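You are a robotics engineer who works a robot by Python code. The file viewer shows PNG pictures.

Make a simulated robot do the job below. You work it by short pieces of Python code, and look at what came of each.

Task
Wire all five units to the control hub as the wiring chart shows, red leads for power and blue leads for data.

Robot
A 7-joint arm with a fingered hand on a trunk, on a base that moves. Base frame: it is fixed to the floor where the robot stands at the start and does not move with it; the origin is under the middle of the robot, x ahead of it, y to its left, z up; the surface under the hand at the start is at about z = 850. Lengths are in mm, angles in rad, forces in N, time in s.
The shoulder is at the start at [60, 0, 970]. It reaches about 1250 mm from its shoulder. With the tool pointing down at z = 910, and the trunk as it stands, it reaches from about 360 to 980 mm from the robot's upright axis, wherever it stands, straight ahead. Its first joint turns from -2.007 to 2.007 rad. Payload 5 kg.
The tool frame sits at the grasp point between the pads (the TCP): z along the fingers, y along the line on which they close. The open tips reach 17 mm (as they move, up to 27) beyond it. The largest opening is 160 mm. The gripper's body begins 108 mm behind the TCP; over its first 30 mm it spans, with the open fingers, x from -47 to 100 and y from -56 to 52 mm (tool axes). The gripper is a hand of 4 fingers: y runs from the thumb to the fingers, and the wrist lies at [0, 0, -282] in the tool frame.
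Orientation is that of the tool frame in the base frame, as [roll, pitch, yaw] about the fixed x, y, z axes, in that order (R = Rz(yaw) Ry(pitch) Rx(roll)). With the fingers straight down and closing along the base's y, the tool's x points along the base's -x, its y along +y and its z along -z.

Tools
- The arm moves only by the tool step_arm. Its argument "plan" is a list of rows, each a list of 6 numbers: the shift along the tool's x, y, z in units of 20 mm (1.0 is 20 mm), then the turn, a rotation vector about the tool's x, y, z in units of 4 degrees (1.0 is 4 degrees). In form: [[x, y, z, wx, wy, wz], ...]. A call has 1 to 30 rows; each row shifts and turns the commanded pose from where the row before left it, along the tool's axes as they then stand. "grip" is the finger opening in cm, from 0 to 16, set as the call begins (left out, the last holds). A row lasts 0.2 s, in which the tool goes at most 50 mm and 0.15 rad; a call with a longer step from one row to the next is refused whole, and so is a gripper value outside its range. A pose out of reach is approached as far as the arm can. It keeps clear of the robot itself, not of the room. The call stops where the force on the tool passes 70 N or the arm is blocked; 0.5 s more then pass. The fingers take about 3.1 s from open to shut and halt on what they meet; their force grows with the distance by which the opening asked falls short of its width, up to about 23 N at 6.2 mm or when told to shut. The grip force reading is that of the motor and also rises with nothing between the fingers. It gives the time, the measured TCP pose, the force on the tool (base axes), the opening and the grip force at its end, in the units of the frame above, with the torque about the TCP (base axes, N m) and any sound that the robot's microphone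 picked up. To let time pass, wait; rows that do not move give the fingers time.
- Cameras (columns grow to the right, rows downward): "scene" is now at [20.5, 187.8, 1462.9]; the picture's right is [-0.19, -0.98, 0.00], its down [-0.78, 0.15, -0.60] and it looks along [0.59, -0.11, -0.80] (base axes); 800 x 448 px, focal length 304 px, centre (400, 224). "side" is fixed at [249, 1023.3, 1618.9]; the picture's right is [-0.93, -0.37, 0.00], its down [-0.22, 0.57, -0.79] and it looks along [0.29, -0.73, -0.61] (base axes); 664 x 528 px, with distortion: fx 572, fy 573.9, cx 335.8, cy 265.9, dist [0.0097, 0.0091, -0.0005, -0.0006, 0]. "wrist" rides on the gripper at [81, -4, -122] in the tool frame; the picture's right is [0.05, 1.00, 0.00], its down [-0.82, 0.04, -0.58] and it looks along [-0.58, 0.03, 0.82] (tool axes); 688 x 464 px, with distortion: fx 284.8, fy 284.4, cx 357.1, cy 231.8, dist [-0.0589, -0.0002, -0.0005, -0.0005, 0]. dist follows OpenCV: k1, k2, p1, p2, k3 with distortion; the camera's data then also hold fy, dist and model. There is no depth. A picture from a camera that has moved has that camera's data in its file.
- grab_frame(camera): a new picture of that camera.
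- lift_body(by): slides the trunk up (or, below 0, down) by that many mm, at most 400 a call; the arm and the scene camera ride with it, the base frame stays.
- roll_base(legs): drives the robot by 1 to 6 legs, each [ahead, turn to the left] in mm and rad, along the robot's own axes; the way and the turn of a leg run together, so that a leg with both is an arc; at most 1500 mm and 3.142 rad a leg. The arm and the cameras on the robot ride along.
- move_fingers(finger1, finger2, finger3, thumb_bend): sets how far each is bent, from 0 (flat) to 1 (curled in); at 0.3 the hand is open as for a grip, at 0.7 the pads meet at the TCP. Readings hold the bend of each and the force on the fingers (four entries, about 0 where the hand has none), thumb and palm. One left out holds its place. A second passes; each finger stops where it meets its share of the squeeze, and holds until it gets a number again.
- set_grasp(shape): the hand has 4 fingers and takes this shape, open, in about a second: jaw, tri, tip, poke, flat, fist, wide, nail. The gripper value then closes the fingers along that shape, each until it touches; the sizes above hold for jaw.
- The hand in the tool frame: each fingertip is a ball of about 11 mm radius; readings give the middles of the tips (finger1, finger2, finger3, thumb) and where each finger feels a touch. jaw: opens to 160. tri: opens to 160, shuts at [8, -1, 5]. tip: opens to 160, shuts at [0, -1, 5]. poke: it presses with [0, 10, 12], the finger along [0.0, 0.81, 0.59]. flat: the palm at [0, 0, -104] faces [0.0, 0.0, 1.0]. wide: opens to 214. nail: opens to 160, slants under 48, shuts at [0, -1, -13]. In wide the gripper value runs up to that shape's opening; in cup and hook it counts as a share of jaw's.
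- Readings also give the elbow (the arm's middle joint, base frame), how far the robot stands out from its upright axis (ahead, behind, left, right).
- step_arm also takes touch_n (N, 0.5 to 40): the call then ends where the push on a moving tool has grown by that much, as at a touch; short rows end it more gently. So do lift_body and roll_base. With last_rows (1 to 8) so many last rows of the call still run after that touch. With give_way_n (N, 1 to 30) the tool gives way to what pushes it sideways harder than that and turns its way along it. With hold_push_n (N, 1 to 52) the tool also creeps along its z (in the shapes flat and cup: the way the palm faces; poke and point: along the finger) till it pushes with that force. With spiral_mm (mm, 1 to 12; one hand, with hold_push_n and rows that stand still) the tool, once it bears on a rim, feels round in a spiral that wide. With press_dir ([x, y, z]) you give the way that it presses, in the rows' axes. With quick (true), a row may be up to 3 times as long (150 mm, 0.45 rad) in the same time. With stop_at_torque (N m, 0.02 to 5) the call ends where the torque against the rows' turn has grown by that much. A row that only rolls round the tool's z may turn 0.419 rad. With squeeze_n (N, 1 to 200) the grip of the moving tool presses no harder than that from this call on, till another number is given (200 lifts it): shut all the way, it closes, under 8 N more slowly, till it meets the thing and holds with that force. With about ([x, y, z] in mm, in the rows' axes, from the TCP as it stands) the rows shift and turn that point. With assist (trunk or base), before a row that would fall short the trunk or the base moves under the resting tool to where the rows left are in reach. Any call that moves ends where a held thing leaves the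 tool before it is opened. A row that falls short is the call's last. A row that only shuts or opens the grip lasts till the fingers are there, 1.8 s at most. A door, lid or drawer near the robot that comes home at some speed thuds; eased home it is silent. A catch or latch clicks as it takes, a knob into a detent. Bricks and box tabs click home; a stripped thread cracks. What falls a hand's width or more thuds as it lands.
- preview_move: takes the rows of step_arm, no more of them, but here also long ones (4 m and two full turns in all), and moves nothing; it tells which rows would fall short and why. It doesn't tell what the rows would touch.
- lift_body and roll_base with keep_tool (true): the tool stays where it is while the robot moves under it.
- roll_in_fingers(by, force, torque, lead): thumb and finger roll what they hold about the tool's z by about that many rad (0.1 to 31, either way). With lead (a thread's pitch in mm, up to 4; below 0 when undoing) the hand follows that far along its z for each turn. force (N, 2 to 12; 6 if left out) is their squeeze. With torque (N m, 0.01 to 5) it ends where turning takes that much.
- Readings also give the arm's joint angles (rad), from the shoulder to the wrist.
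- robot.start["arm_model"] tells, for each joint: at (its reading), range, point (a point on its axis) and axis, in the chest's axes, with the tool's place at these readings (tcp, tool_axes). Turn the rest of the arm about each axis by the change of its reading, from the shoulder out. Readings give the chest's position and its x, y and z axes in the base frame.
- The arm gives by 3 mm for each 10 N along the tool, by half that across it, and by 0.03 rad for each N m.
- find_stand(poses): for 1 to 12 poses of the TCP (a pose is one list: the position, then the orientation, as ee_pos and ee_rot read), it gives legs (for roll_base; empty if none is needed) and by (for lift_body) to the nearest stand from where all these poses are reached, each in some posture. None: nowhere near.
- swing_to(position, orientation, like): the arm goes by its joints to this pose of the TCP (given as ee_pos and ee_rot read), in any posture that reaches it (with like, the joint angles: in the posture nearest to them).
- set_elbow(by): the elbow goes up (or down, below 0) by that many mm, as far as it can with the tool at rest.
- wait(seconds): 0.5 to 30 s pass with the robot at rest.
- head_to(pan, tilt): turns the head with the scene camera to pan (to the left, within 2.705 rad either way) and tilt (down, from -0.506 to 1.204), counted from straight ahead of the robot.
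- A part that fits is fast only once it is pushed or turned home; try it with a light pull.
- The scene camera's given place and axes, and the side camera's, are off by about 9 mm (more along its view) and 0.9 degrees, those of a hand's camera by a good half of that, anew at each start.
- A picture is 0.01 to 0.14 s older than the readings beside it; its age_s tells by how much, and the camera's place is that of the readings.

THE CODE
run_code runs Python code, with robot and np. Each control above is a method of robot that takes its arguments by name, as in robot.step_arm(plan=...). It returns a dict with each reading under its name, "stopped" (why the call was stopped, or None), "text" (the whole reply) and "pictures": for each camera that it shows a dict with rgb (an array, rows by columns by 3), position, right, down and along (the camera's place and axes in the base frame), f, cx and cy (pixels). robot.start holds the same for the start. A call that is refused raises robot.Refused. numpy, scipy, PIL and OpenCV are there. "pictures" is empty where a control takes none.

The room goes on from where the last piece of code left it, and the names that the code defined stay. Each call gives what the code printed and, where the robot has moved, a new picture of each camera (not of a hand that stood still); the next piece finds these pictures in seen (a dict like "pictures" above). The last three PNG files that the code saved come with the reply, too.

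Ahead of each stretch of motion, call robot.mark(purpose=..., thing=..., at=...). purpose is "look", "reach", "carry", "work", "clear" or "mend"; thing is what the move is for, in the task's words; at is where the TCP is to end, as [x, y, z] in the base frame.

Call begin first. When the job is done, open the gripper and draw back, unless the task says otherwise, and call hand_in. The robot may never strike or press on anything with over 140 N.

Request:
begin()

```text
The code runs in /workdir/runs/start0.
time_s: 0.0
ee_pos: [638.8, -9.4, 1122.7]
ee_rot: [-3.14, 0.0, -3.141]
force: [0.1, 0.3, -0.3]
ft_torque: [0.04, 0.01, 0.01]
opening: 160.1
grasp_force: 0.1
shape: jaw
bend: [0.3, 0.3, 0.3, 0.3]
finger forces: [0.0, 0.1, 0.0, 0.1, 0.0, 0.0]
fingertips: [[30.3, 89.0, 6.2], [-0.2, 89.9, 7.8], [-29.8, 89.9, 6.5], [-0.3, -91.3, 4.0]]
joint angles: [0.375, 0.164, 0.415, 1.625, -0.068, 1.367, -1.524]
elbow: [179.6, -29.0, 1456.4]
trunk travel left (down, up): [-325.0, 665.0]
robot x, y, heading: [-3.2, 2.1, 0.002]
stands out: [689.0, 310.0, 350.0, 350.0]
chest position: [0.2, 0.1, 970.7]
chest axes: [[1.0, 0.0, -0.0001], [0.0, 1.0, -0.0001], [0.0001, 0.0001, 1.0]]
head pan, tilt: [-0.19, 0.925]
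at 0 s; pictures: scene, wrist, side
```

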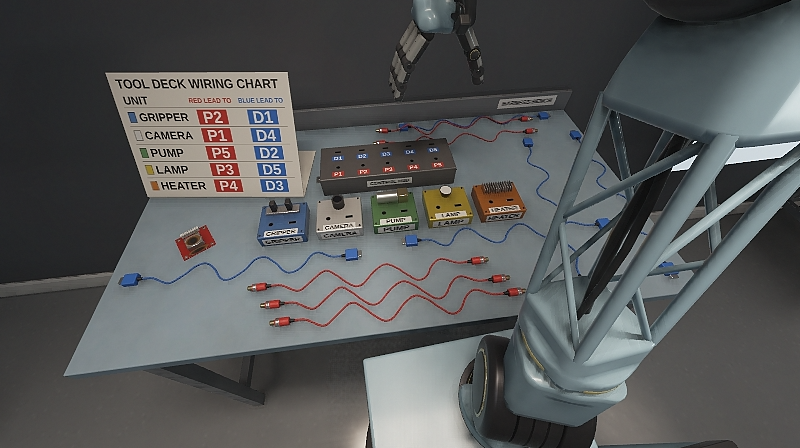

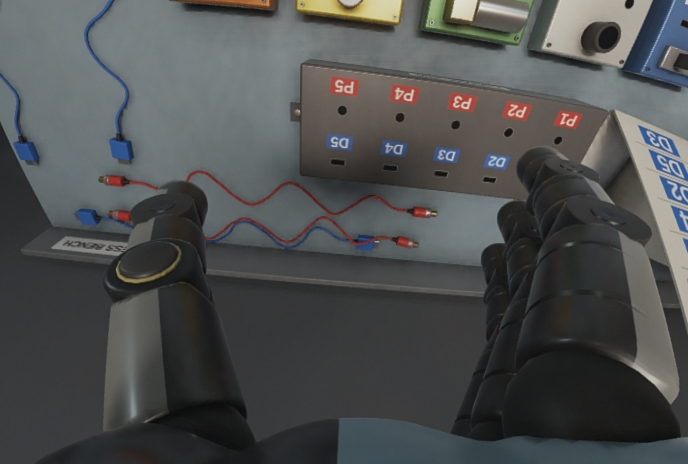

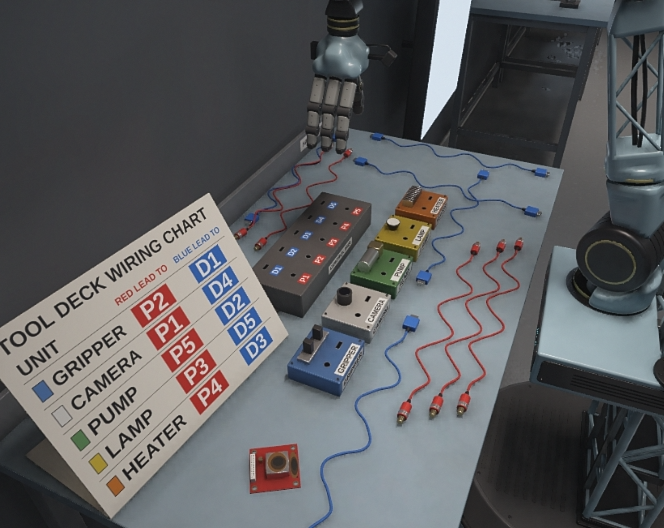

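```python
import numpy as np, cv2
from PIL import Image
S=robot.start
print(S.keys())
for k,v in S['pictures'].items():
    print(k,{a:(b if a!='rgb' else b.shape) for a,b in v.items()})
print(S['arm_model'])
def zoom(pic,box,s,name):
    rgb=pic['rgb'] if isinstance(pic,dict) else pic
    x0,y0,x1,y1=box
    im=Image.fromarray(rgb[y0:y1,x0:x1]).resize(((x1-x0)*s,(y1-y0)*s),Image.LANCZOS)
    im.save(name)
P=S['pictures']
zoom(P['scene'],(100,170,420,350),5,'a.png')
zoom(P['scene'],(360,80,700,330),5,'b.png')
zoom(P['side'],(220,110,580,440),4,'c.png')
```

```text
dict_keys(['stopped', 'text', 'time_s', 'ee_pos', 'ee_rot', 'force', 'ft_torque', 'opening', 'grasp_force', 'shape', 'bend', 'finger forces', 'fingertips', 'joint angles', 'elbow', 'trunk travel left (down, up)', 'robot x, y, heading', 'stands out', 'chest position', 'chest axes', 'head pan, tilt', 'pictures', 'arm_model'])
scene {'position': array([  20.5,  187.8, 1462.9]), 'right': array([-1.893e-01, -9.819e-01,  1.000e-04]), 'down': array([-0.7841,  0.1511, -0.602 ]), 'along': array([ 0.5911, -0.114 , -0.7985]), 'f': 303.8, 'cx': 400.0, 'cy': 224.0, 'age_s': 0.026, 'rgb': (448, 800, 3)}
wrist {'position': array([ 557.6,  -12.6, 1245.7]), 'right': array([-0.0523,  0.9987,  0.001 ]), 'down': array([0.8152, 0.0421, 0.5776]), 'along': array([ 0.5767,  0.0311, -0.8163]), 'f': 284.8, 'cx': 357.1, 'cy': 231.8, 'fy': 284.4, 'dist': array([-0.0589, -0.0002, -0.0005, -0.0005,  0.    ]), 'model': 'radial', 'age_s': 0.038, 'rgb': (464, 688, 3)}
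side {'position': array([ 249. , 1023.3, 1618.9]), 'right': array([-0.9309, -0.3652,  0.    ]), 'down': array([-0.2241,  0.5713, -0.7896]), 'along': array([ 0.2884, -0.735 , -0.6136]), 'f': 572.0, 'cx': 335.8, 'cy': 265.9, 'fy': 573.9, 'dist': array([ 0.0097,  0.0091, -0.0005, -0.0006,  0.    ]), 'model': 'radial', 'age_s': 0.019, 'rgb': (528, 664, 3)}
{'at': [0.37612, 0.16441, 0.41521, 1.62403, -0.0672, 1.36729, -1.52315], 'range': [[-1.95477, 1.95477], [-0.31416, 2.70526], [-2.56563, 2.56563], [0.03491, 2.56563], [-2.86234, 2.86234], [-2.00713, 2.00713], [-3.00197, 3.00197]], 'point': [[59.9, 0.0, -99.9], [59.9, -0.1, 0.1], [82.7, -9.1, 147.8], [178.6, -28.2, 486.1], [331.7, -23.8, 498.5], [638.2, -9.1, 435.1], [638.2, -9.1, 365.1]], 'axis': [[0.0001, 0.0001, -1.0], [0.3673, 0.9301, 0.0001], [0.1522, -0.0602, 0.9865], [-0.0341, 0.9972, 0.0661], [0.9782, 0.0468, -0.2021], [-0.0477, 0.9989, 0.0003], [-0.0001, 0.0003, -1.0]], 'slides': [False, False, False, False, False, False, False], 'tcp': [638.2, -9.1, 153.4], 'tool_axes': [[-1.0, -0.0001, 0.0001], [-0.0001, 1.0, 0.0003], [-0.0001, 0.0003, -1.0]]}
at 0 s; pictures: a.png, b.png, c.png
```

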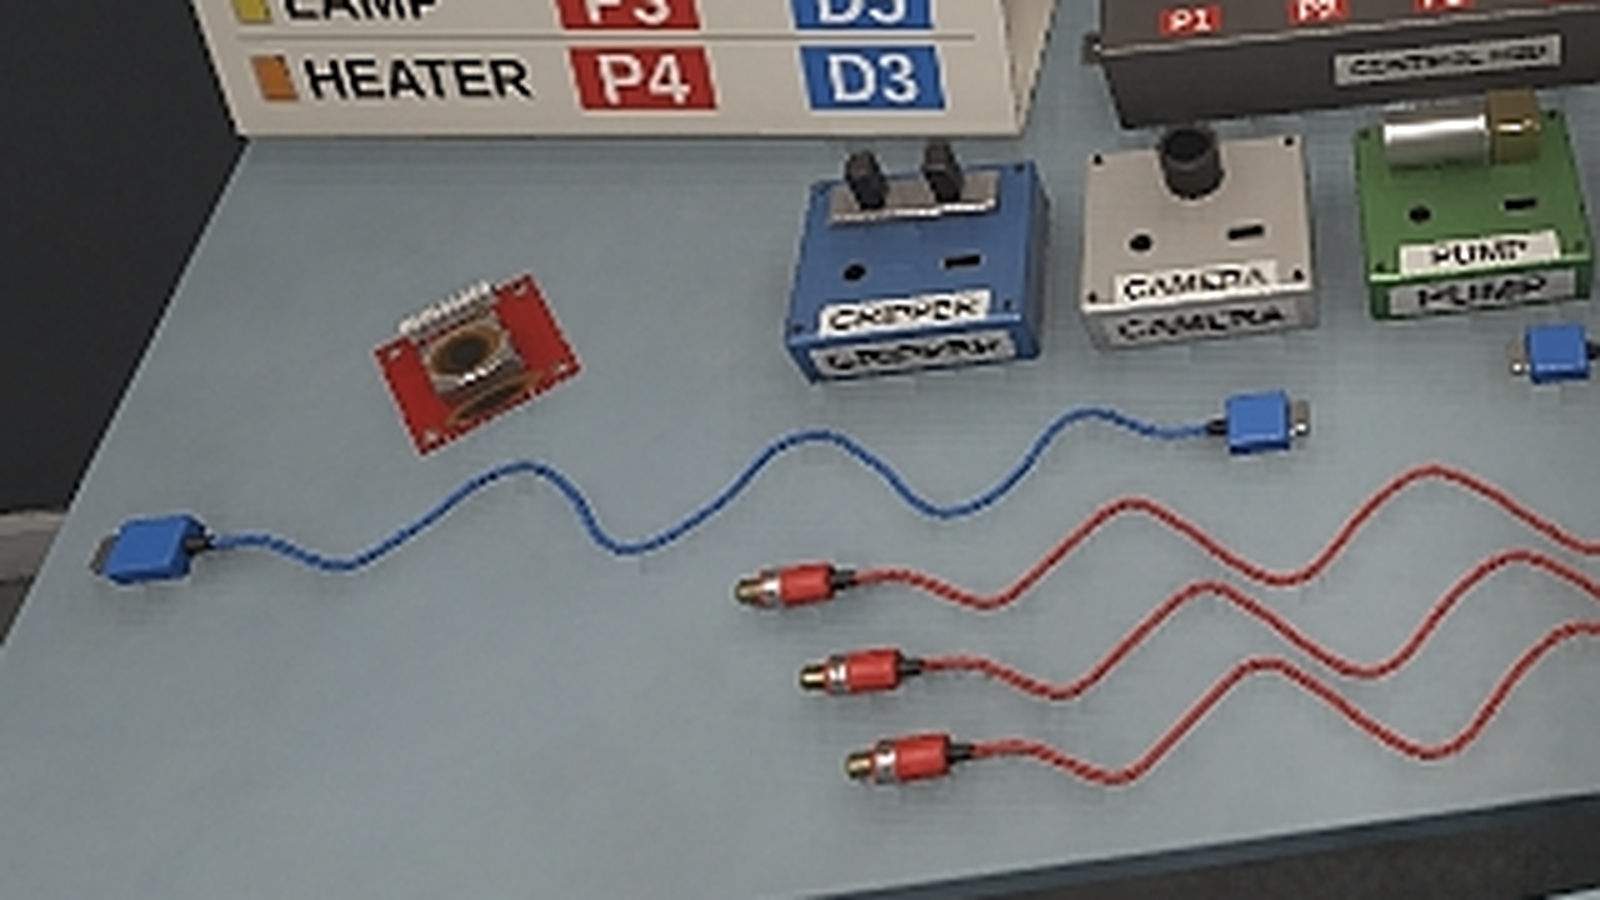

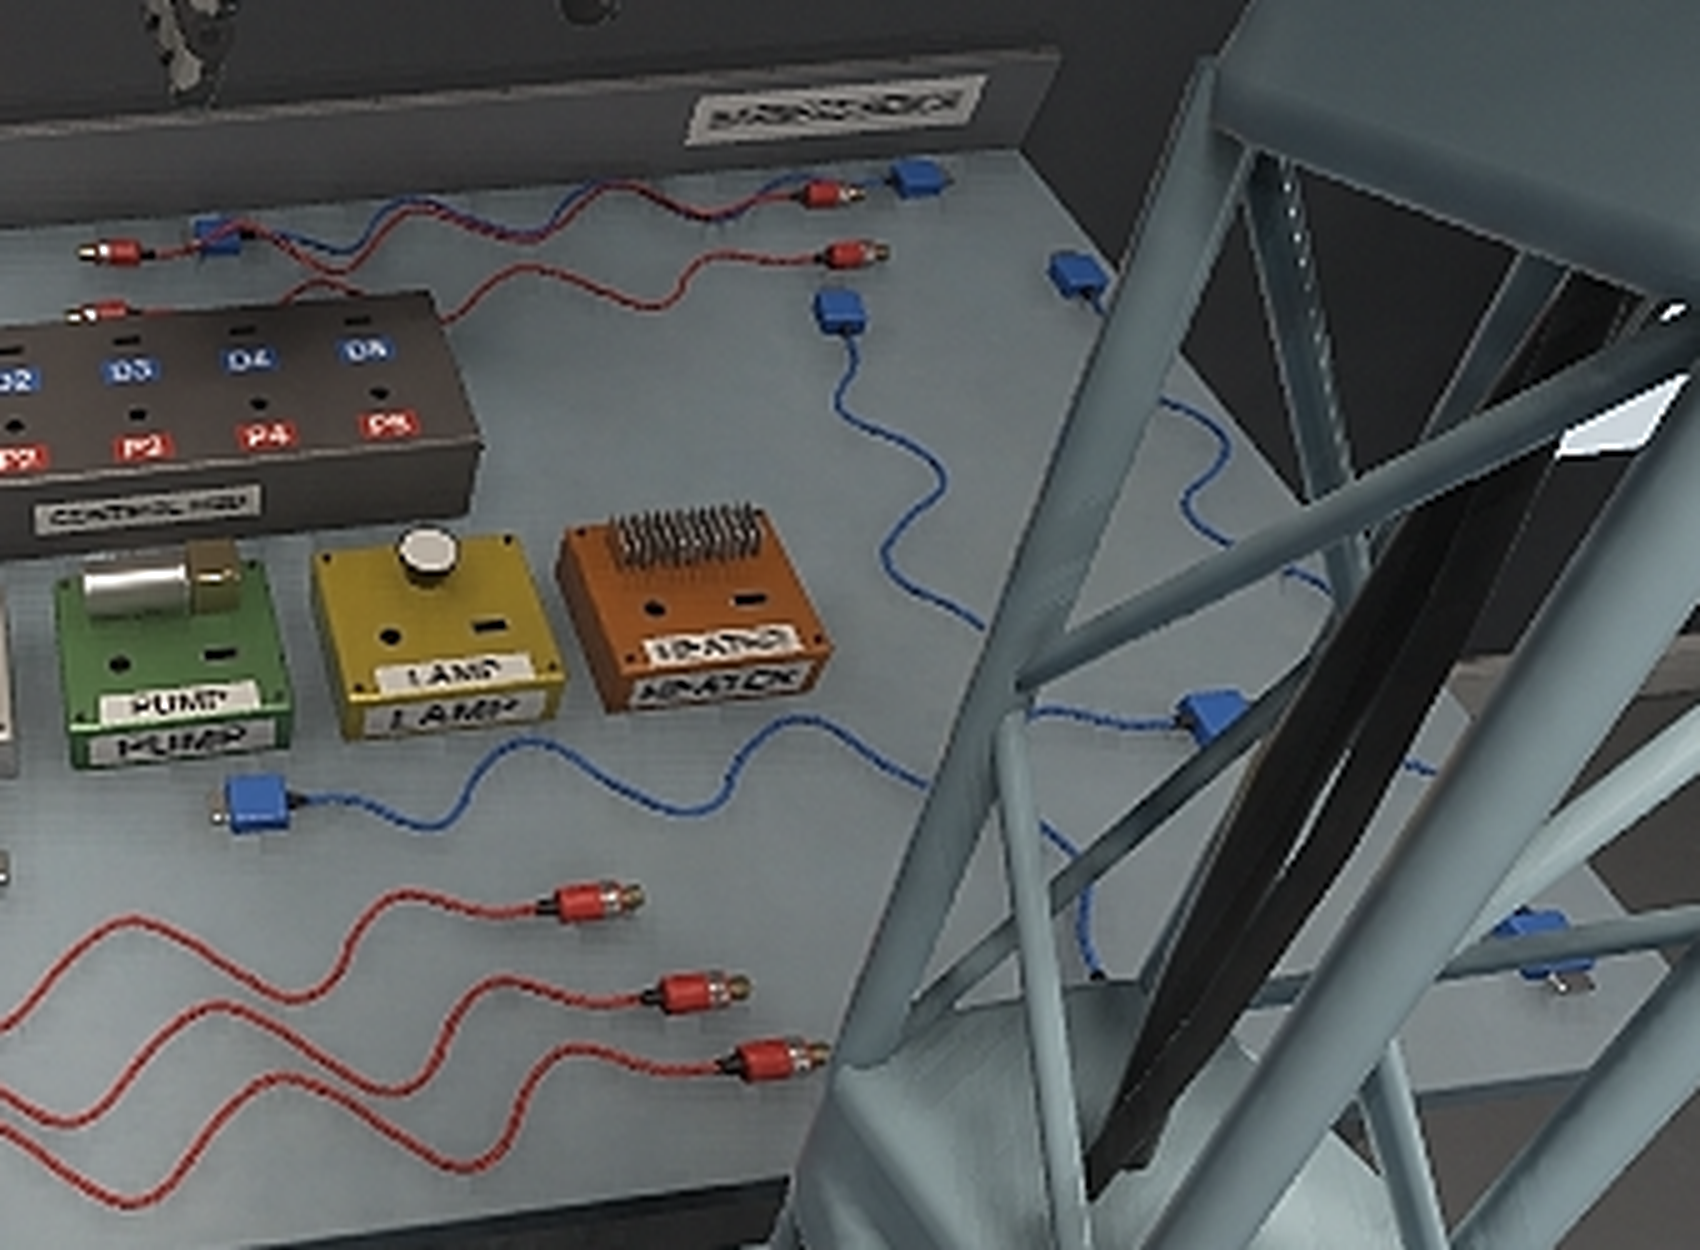

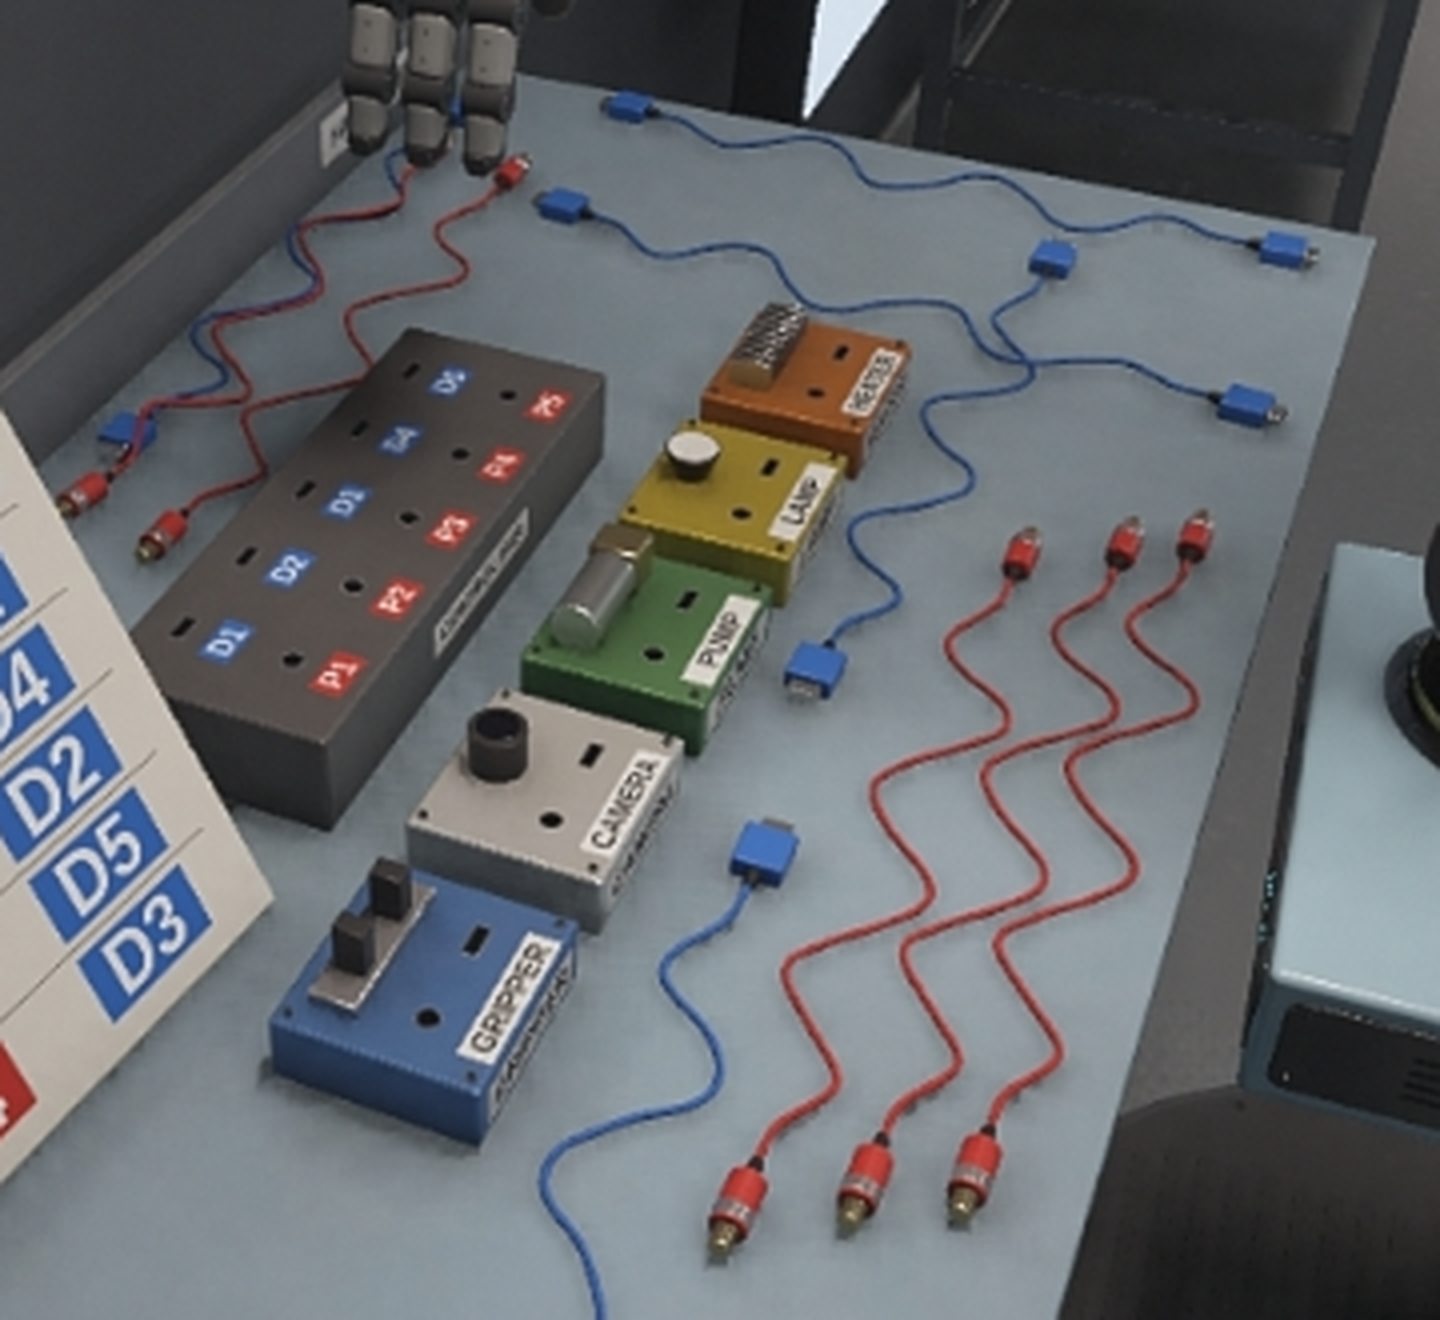

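```python
from scipy.spatial.transform import Rotation as Rot
from scipy.optimize import least_squares
np.set_printoptions(precision=2,suppress=True,linewidth=160)
def camK(c):
    K=np.array([[c['f'],0,c['cx']],[0,c.get('fy',c['f']),c['cy']],[0,0,1.]])
    d=np.array(c.get('dist',np.zeros(5)),float)
    return K,d
def camR(c):
    R=np.array([c['right'],c['down'],c['along']],float).T
    u,s,vt=np.linalg.svd(R); return u@vt
def ray(c,uv):
    K,d=camK(c)
    p=cv2.undistortPointsIter(np.array([[uv]],float),K,d,None,None,(3,50,1e-9))[0,0]
    v=camR(c)@np.array([p[0],p[1],1.]); return np.array(c['position'],float),v/np.linalg.norm(v)
def onz(c,uv,z):
    o,v=ray(c,uv); return o+v*(z-o[2])/v[2]
def proj(c,X):
    K,d=camK(c); X=np.atleast_2d(np.array(X,float))
    Xc=(X-np.array(c['position']))@camR(c)
    p,_=cv2.projectPoints(Xc,np.zeros(3),np.zeros(3),K,d)
    return p[:,0,:].squeeze()
def tri(*obs):
    A=np.zeros((3,3));b=np.zeros(3);rs=[]
    for c,uv in obs:
        o,v=ray(c,uv);M=np.eye(3)-np.outer(v,v);A+=M;b+=M@o;rs.append((o,M))
    X=np.linalg.solve(A,b)
    return X,[round(float(np.linalg.norm(M@(X-o))),1) for o,M in rs]
def dark(pic,uv,r=6):
    g=pic['rgb'].astype(float).max(2)
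    x,y=int(round(uv[0])),int(round(uv[1]))
    w=g[y-r:y+r+1,x-r:x+r+1]
    bg=np.median(w); m=np.clip((bg-w)/(bg-w.min()),0,1); m[m<0.3]=0
    from scipy import ndimage as ni
    lab,n=ni.label(m>0); 
    iy,ix=np.unravel_index(np.argmin(w+ 2*np.hypot(*np.mgrid[-r:r+1,-r:r+1])),w.shape)
    m[lab!=lab[iy,ix]]=0
    yy,xx=np.mgrid[y-r:y+r+1,x-r:x+r+1]
    return np.array([(xx*m).sum()/m.sum(),(yy*m).sum()/m.sum()])
zoom(P['wrist'],(280,0,688,270),4,'a.png')
zoom(P['scene'],(250,120,540,260),6,'b.png')
zoom(P['wrist'],(0,120,300,280),5,'c.png')
```

```text
at 0 s; pictures: a.png, b.png, c.png
```

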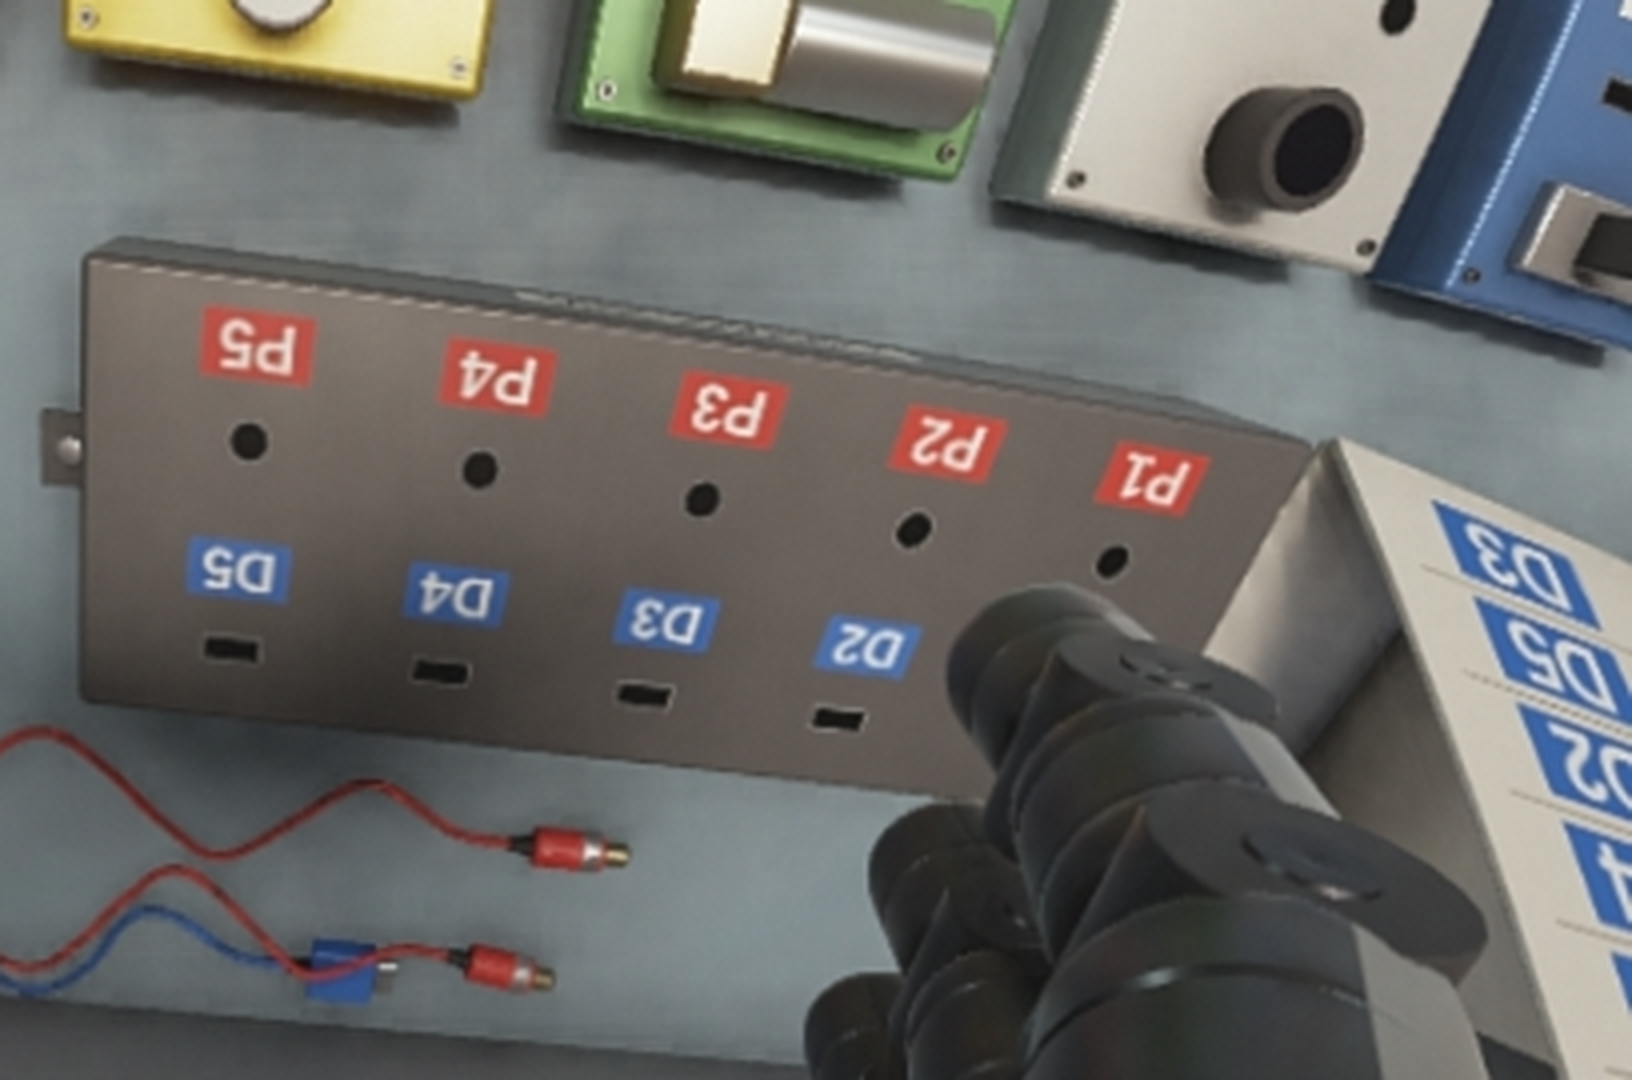

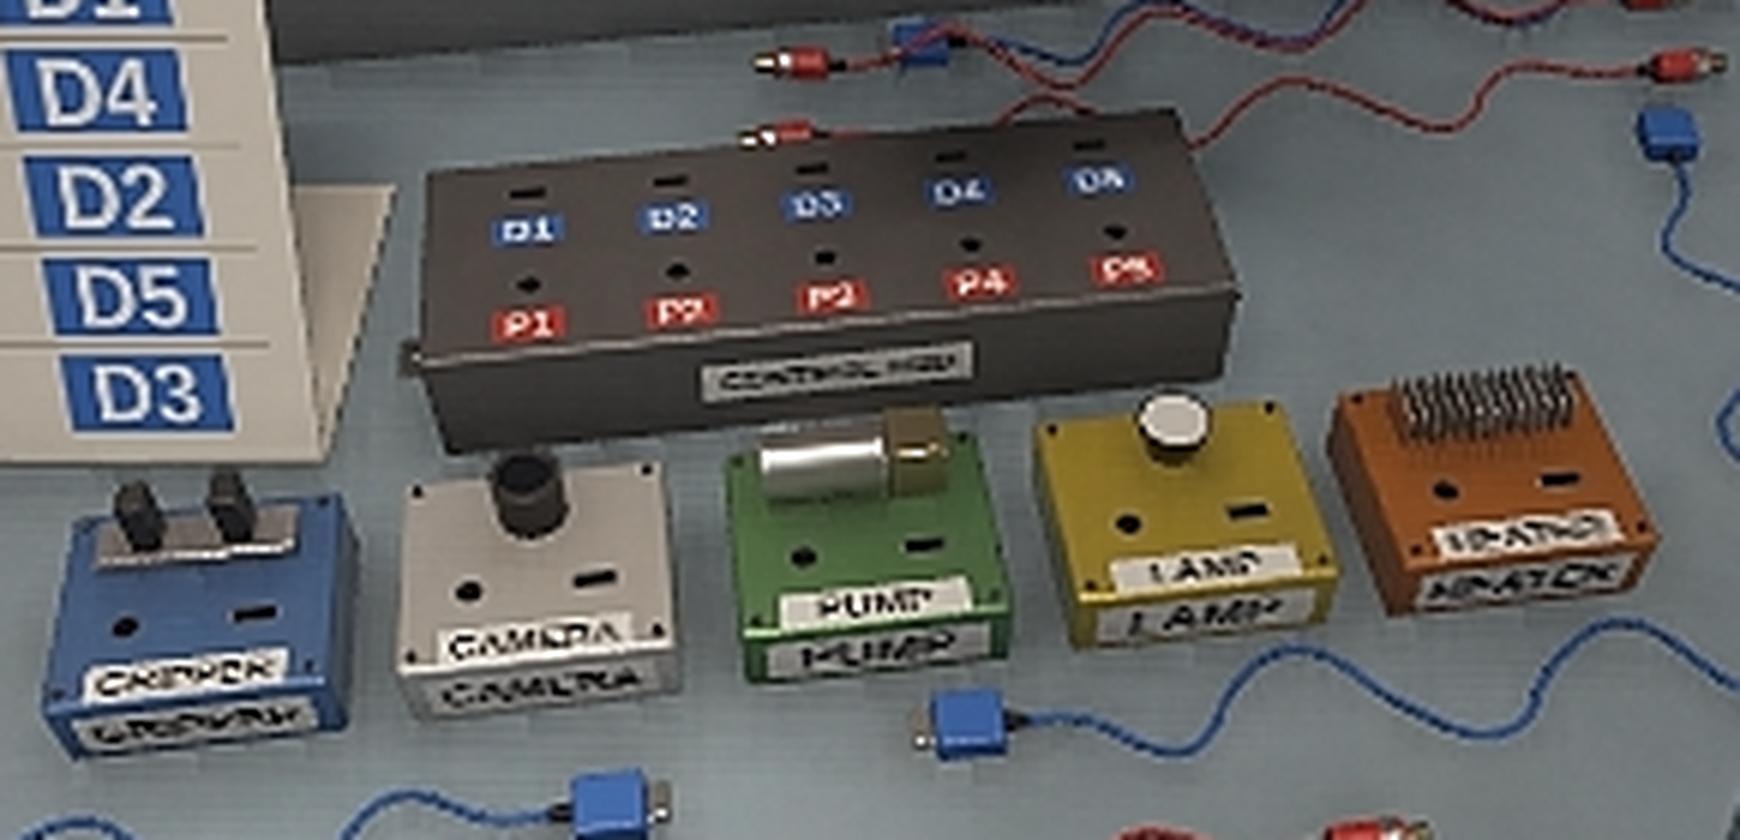

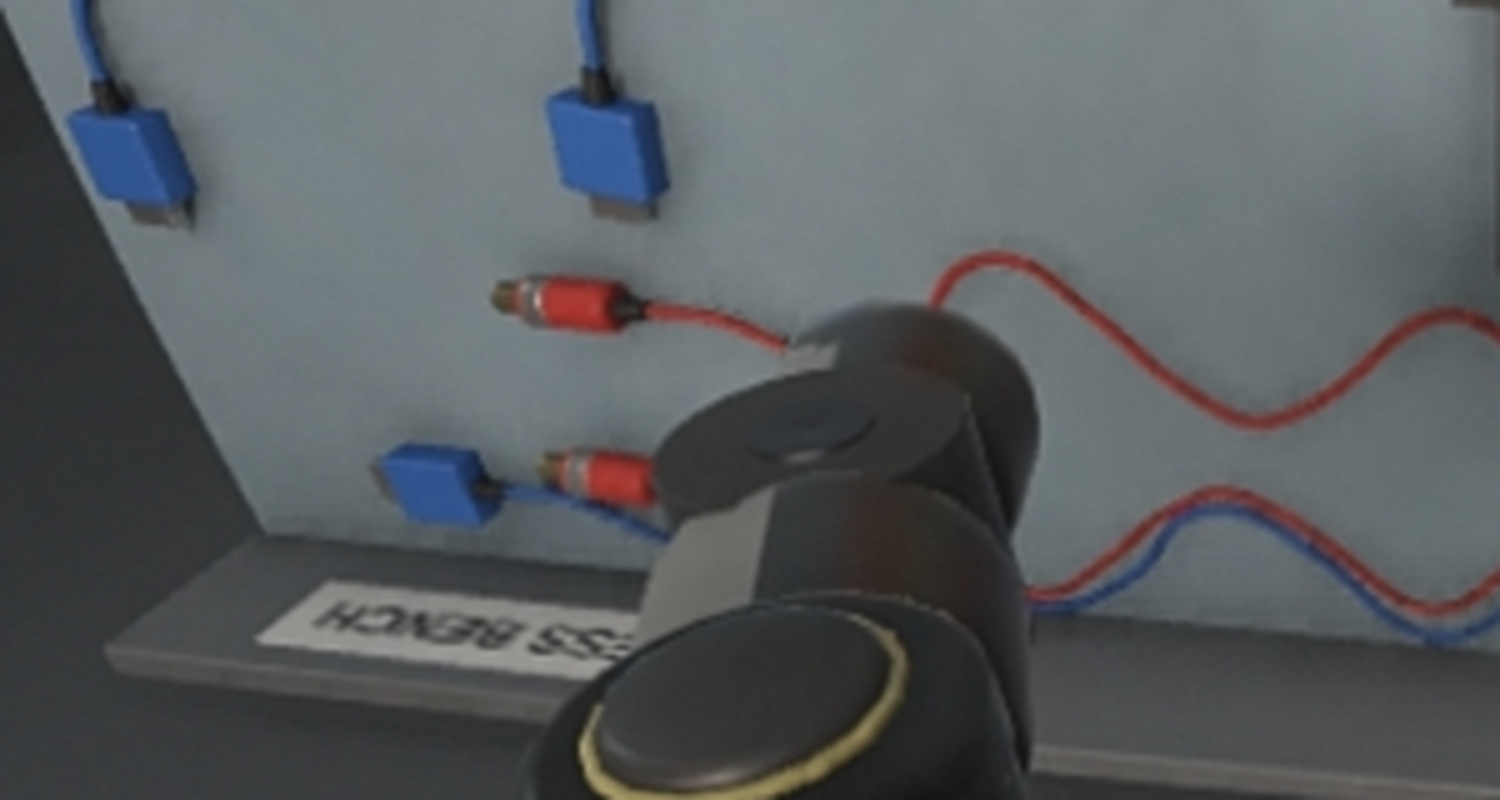

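```python
def zz(p,box,s): return ((p[0]+.5)/s-.5+box[0],(p[1]+.5)/s-.5+box[1])
sc={ 'D1':(527,192),'D2':(670,181),'D3':(812,168),'D4':(951,157),'D5':(1088,145),'P1':(529,285),'P2':(678,271),'P3':(825,258),'P4':(970,245),'P5':(1115,232),
'gP':(125,627),'gD':(255,613),'cP':(468,591),'cD':(594,578),'pP':(803,557),'pD':(924,545),'lP':(1128,523),'lD':(1246,511),'hP':(1446,490),'hD':(1560,480)}
sd={'D1':(182,627),'D2':(246,556),'D3':(305,489),'D4':(359,428),'D5':(411,370),'P1':(293,660),'P2':(353,586),'P3':(408,518),'P4':(460,454),'P5':(508,395),
'gP':(428,1018),'gD':(476,940),'cP':(551,820),'cD':(592,755),'pP':(654,654),'pD':(686,600),'lP':(741,513),'lD':(770,467),'hP':(815,393),'hD':(841,353)}
wr={'P5':(248,441),'P4':(479,469),'P3':(702,499),'P2':(913,529),'P1':(1112,561),'D5':(231,649),'D4':(440,671),'D3':(644,695),'D2':(838,719),'cP':(1397,15)}
O0={}
for k in sc:
    o=[(P['scene'],dark(P['scene'],zz(sc[k],(250,120),6),4)),(P['side'],dark(P['side'],zz(sd[k],(220,110),4),5))]
    if k in wr and k!='cP': o.append((P['wrist'],dark(P['wrist'],zz(wr[k],(280,0),4),9)))
    O0[k]=o
    print(k,tri(*o),tri(*o[:2])[0], [u for c,u in o])
pl={'B1a':(129,280),'B1b':(351,254.5),'R1a':(261,287),'R2a':(273,304),'R3a':(283,321),'R1b':(477,260.5),'R2b':(498,278.5),'R3b':(513,292),'B2a':(411,240.5),'B2b':(602,223),
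'B3a':(528,142),'B4a':(575,135),'B4b':(667,268),'R4a':(383,142),'R4b':(530,131),'R5a':(383,130.5),'R5b':(525,119),'B5a':(403.5,127),'B5b':(543.5,116)}
for k,v in pl.items(): print(k,onz(P['scene'],v,856))
for n,v in {'tbl fl':(65,376),'tbl br':(564,110),'chart l':(148,196),'chart r':(304,196),'chart base r':(316,151),'pcb':(195,243)}.items(): print(n,onz(P['scene'],v,850))
for n,v in {'tbl fr':(563,169),'tbl br':(349,129),'tbl f':(484,440),'B3b':(531,211),'B4b':(541,172),'B2b':(483,174.5)}.items(): print(n,onz(P['side'],v,850))
print(tri((P['scene'],(288,72)),(P['side'],(210,193))))
```

```text
D1 (array([711.11, 230.89, 910.84]), [2.1, 2.1]) [711.11 230.89 910.84] [array([337.6 , 151.85]), array([265.28, 266.37])]
D2 (array([704.72, 165.81, 912.04]), [1.4, 3.8, 2.5]) [707.55 164.76 910.8 ] [array([361.44, 149.8 ]), array([281.18, 248.57]), array([489.04, 179.42])]
D3 (array([700.35,  99.84, 912.91]), [1.7, 4.3, 2.8]) [703.85  98.12 911.13] [array([385.16, 147.73]), array([296.  , 231.83]), array([440.28, 173.42])]
D4 (array([696.35,  35.03, 913.56]), [1.8, 4.6, 3.0]) [700.16  32.91 911.62] [array([408.08, 145.68]), array([309.48, 216.6 ]), array([389.76, 167.69])]
D5 (array([691.67, -30.32, 914.64]), [2.3, 4.9, 2.9]) [695.71 -33.25 912.31] [array([431.14, 143.75]), array([322.45, 202.19]), array([337.3 , 161.97])]
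P1 (array([646.89, 235.3 , 911.96]), [1.5, 3.0, 1.7]) [648.63 234.87 911.14] [array([337.67, 167.09]), array([292.68, 274.55]), array([557.61, 139.96])]
P2 (array([642.67, 169.78, 912.66]), [1.4, 3.1, 1.8]) [644.61 169.21 911.73] [array([362.45, 164.73]), array([307.9 , 256.11]), array([508.06, 132.18])]
P3 (array([638.67, 104.27, 913.32]), [1.8, 3.7, 2.1]) [641.22 103.16 911.86] [array([387.03, 162.51]), array([321.68, 238.94]), array([455.13, 124.53])]
P4 (array([634.43,  38.91, 914.04]), [2.3, 4.2, 2.2]) [637.59  36.84 911.84] [array([411.4 , 160.39]), array([334.58, 223.07]), array([399.58, 117.11])]
P5 (array([630.29, -26.3 , 914.46]), [2.7, 4.6, 2.4]) [634.09 -29.56 911.55] [array([435.46, 158.31]), array([346.52, 208.45]), array([341.9, 110. ])]
gP (array([506.63, 407.33, 887.14]), [1.6, 1.6]) [506.63 407.33 887.14] [array([270.45, 224.06]), array([326.53, 364.05])]
gD (array([504.08, 357.07, 886.99]), [1.6, 1.6]) [504.08 357.07 886.99] [array([292.07, 221.77]), array([338.58, 344.63])]
cP (array([498.81, 272.74, 887.87]), [1.9, 1.9]) [498.81 272.74 887.87] [array([327.68, 218.13]), array([357.37, 314.55])]
cD (array([496.17, 222.17, 887.66]), [2.1, 2.1]) [496.17 222.17 887.66] [array([348.78, 215.98]), array([367.42, 298.32])]
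pP (array([491.24, 137.78, 888.3 ]), [2.5, 2.5]) [491.24 137.78 888.3 ] [array([383.46, 212.42]), array([383.02, 273.11])]
pD (array([488.24,  88.81, 888.83]), [2.9, 2.9]) [488.24  88.81 888.83] [array([403.31, 210.45]), array([391.39, 259.51])]
lP (array([483.5 ,   2.92, 888.87]), [3.0, 3.0]) [483.5    2.92 888.87] [array([437.64, 206.89]), array([404.83, 237.96])]
lD (array([481.37, -48.17, 888.06]), [2.8, 2.8]) [481.37 -48.17 888.06] [array([457.64, 204.71]), array([411.98, 226.46])]
hP (array([ 476.26, -132.53,  889.12]), [3.5, 3.5]) [ 476.26 -132.53  889.12] [array([490.46, 201.36]), array([423.46, 207.78])]
hD (array([ 473.22, -181.84,  889.55]), [3.7, 3.7]) [ 473.22 -181.84  889.55] [array([509.39, 199.46]), array([429.75, 197.7 ])]
B1a [431.14 714.76 856.  ]
B1b [404.09 229.86 856.  ]
R1a [359.06 428.74 856.  ]
R2a [314.58 401.03 856.  ]
R3a [273.89 379.16 856.  ]
R1b [333.37 -52.46 856.  ]
R2b [281.19 -82.46 856.  ]
R3b [ 244.98 -101.88  856.  ]
B2a [415.99  84.58 856.  ]
B2b [ 376.97 -396.96  856.  ]
B3a [ 710.41 -354.72  856.  ]
B4a [ 714.87 -518.42  856.  ]
B4b [ 233.74 -466.73  856.  ]
R4a [796.58  92.52 856.  ]
R4b [ 761.72 -385.77  856.  ]
R5a [854.79  83.32 856.  ]
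R5b [ 826.61 -398.39  856.  ]
B5a [860.6   14.05 856.  ]
B5b [ 830.89 -467.99  856.  ]
tbl fl [247.61 769.8  850.  ]
tbl br [ 858.8  -562.36  850.  ]
chart l [697.14 754.07 850.  ]
chart r [617.01 338.2  850.  ]
chart base r [800.21 301.38 850.  ]
pcb [511.42 596.8  850.  ]
tbl fr [ 180.11 -538.18  850.  ]
tbl br [ 827.84 -566.33  850.  ]
tbl f [230.49 431.56 850.  ]
B3b [ 238.09 -282.54  850.  ]
B4b [ 235.39 -498.26  850.  ]
B2b [ 382.31 -425.9   850.  ]
(array([ 761.  ,  308.8 , 1113.83]), [0.6, 0.6])
at 0 s; pictures: none, as the robot has not moved
```

```python
zoom(P['scene'],(370,0,510,110),8,'a.png')
zoom(P['side'],(280,0,420,170),6,'b.png')
zoom(P['side'],(380,300,490,440),8,'c.png')
print([m for m in dir(robot) if not m.startswith('_')])
```

```text
['Refused', 'start']
at 0 s; pictures: a.png, b.png, c.png
```

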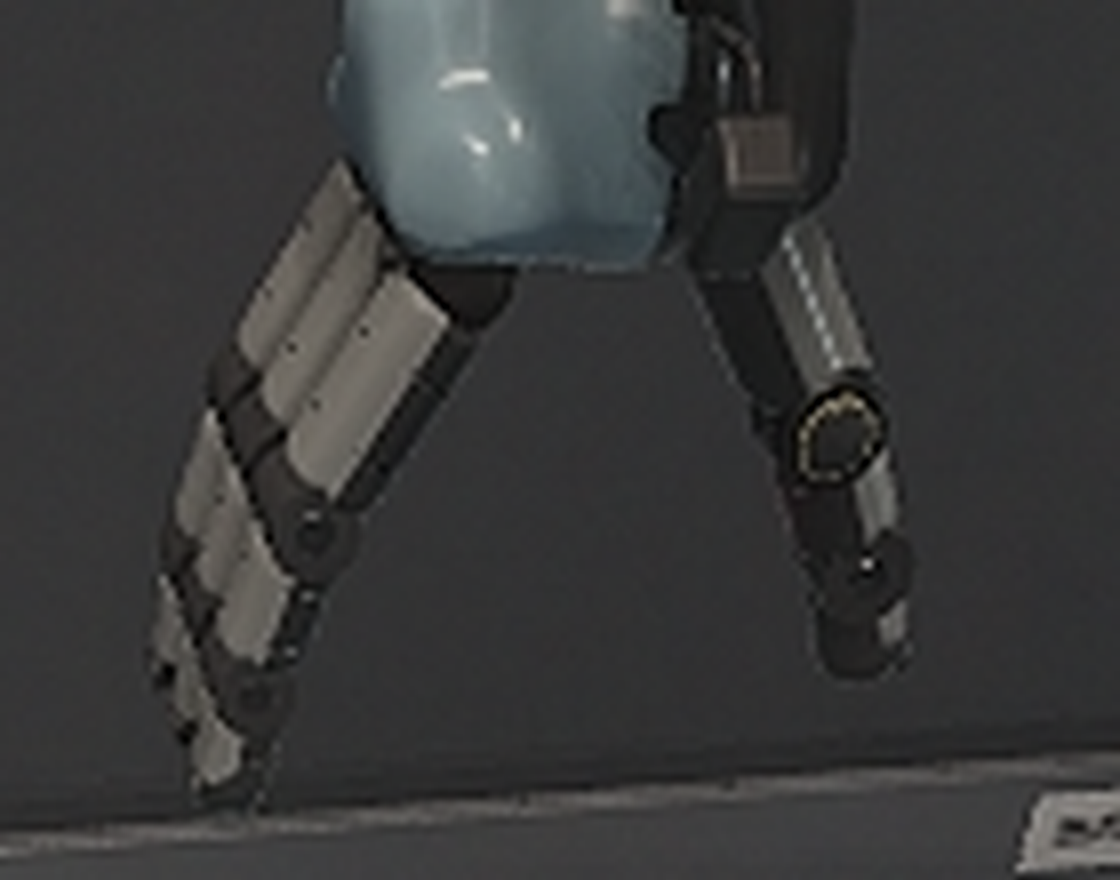

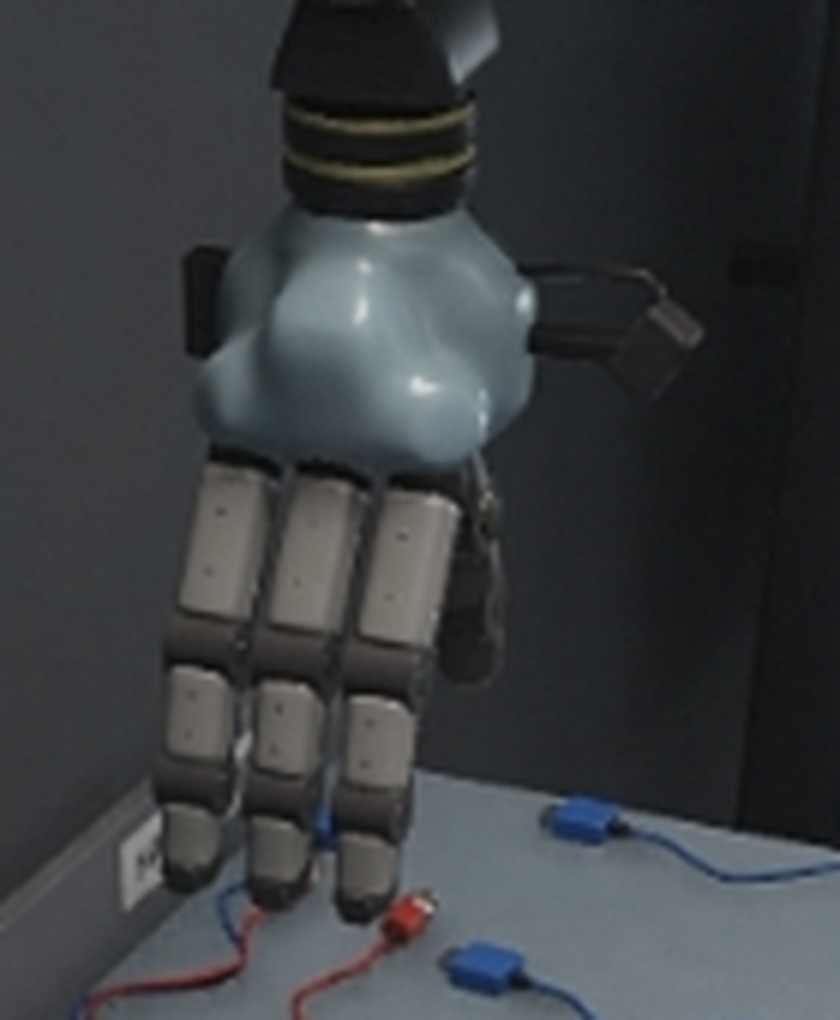

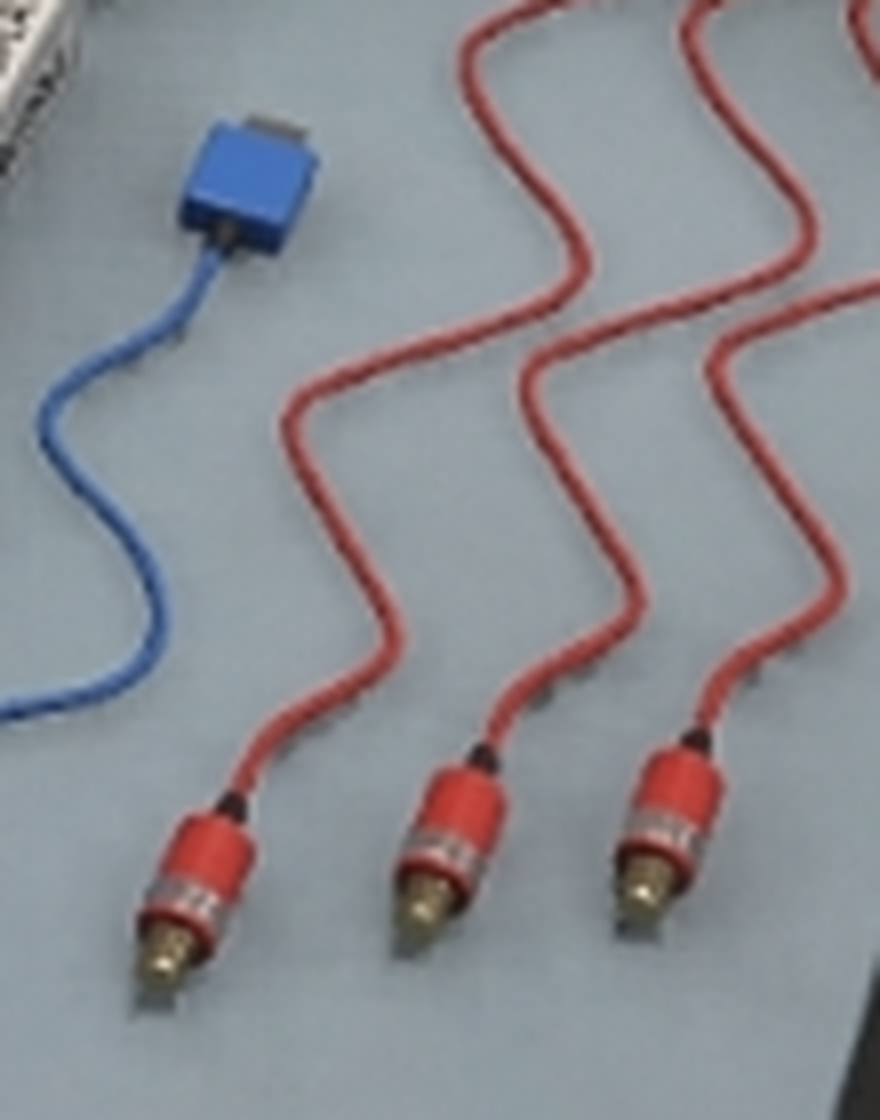

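```python
robot.mark(purpose='reach',thing='blue lead',at=[404,230,865])
r=robot.set_grasp(shape='tip')
print(r['text'])
```

```text
time_s: 0.9
ee_pos: [638.8, -9.5, 1122.7]
ee_rot: [-3.14, 0.0, -3.141]
force: [0.8, -0.3, 0.5]
ft_torque: [-0.04, 0.01, -0.01]
opening: 160.1
grasp_force: 0.1
shape: tip
bend: [0.01, 0.3, 0.01, 0.25]
finger forces: [0.0, 0.0, 0.0, 0.0, 0.1, 0.0]
fingertips: [[30.1, 124.3, -14.0], [-0.2, 89.9, 7.8], [-29.9, 123.5, -13.5], [0.4, -93.0, 4.0]]
joint angles: [0.377, 0.164, 0.415, 1.625, -0.066, 1.367, -1.524]
elbow: [179.6, -29.0, 1456.4]
trunk travel left (down, up): [-325.0, 665.0]
robot x, y, heading: [-3.2, 2.1, 0.002]
stands out: [689.0, 310.0, 350.0, 350.0]
chest position: [0.2, 0.2, 970.7]
chest axes: [[1.0, 0.0, -0.0001], [0.0, 1.0, -0.0001], [0.0001, 0.0001, 1.0]]
head pan, tilt: [-0.19, 0.925]
at 1 s; pictures: scene, wrist, side
```

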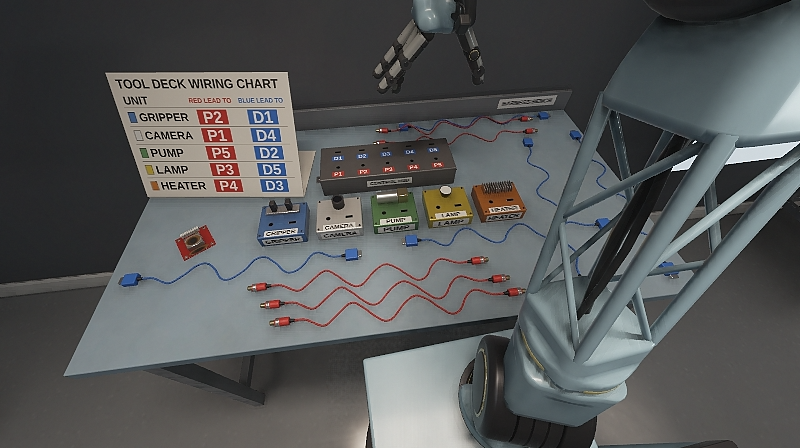

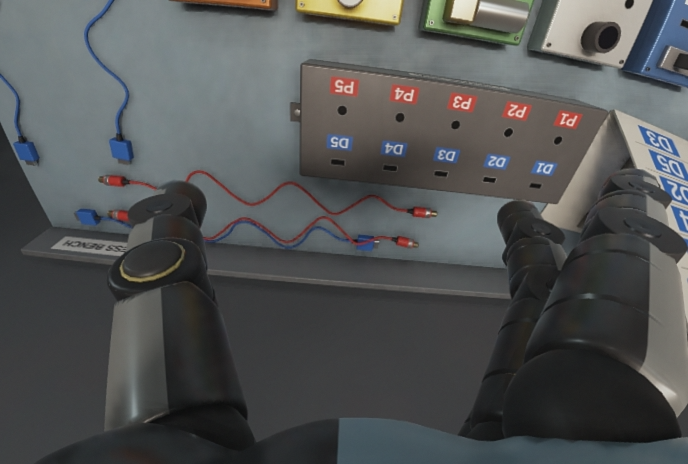

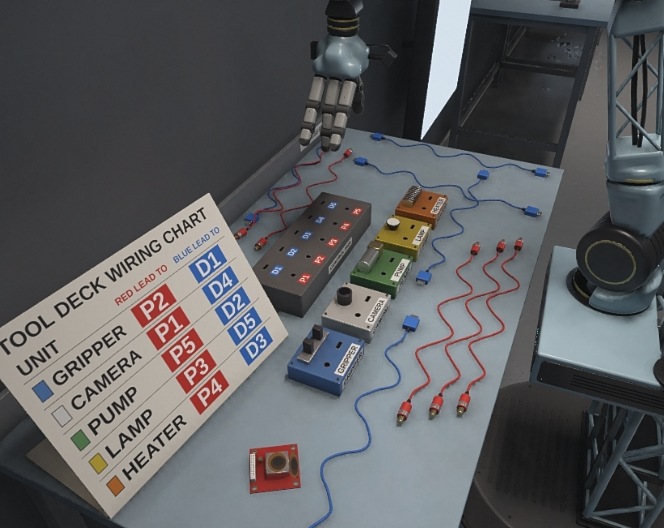

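```python
r=robot.move_fingers(finger1=1.0,finger2=0.6,finger3=1.0,thumb_bend=0.6)
print(r['text'])
```

```text
time_s: 2.2
ee_pos: [638.8, -9.5, 1122.7]
ee_rot: [-3.14, 0.0, -3.141]
force: [0.5, -0.4, -0.5]
mean force: [-0.05, 0.05, -0.06]
ft_torque: [0.0, 0.01, 0.01]
opening: 134.6
grasp_force: 0.0
shape: fingers
bend: [0.33, 0.49, 0.33, 0.34]
finger forces: [0.1, 0.0, 0.0, 0.0, 0.0, 0.0]
fingertips: [[30.5, 81.6, 10.9], [0.4, 48.9, 13.8], [-29.4, 81.6, 11.5], [-0.1, -63.9, 11.7]]
joint angles: [0.375, 0.164, 0.415, 1.625, -0.068, 1.367, -1.524]
elbow: [179.6, -29.0, 1456.4]
trunk travel left (down, up): [-325.0, 665.0]
robot x, y, heading: [-3.2, 2.1, 0.002]
stands out: [689.0, 310.0, 350.0, 350.0]
chest position: [0.2, 0.2, 970.7]
chest axes: [[1.0, 0.0, -0.0001], [0.0, 1.0, -0.0001], [0.0001, 0.0001, 1.0]]
head pan, tilt: [-0.19, 0.925]
at 2 s; pictures: scene, wrist, side
```

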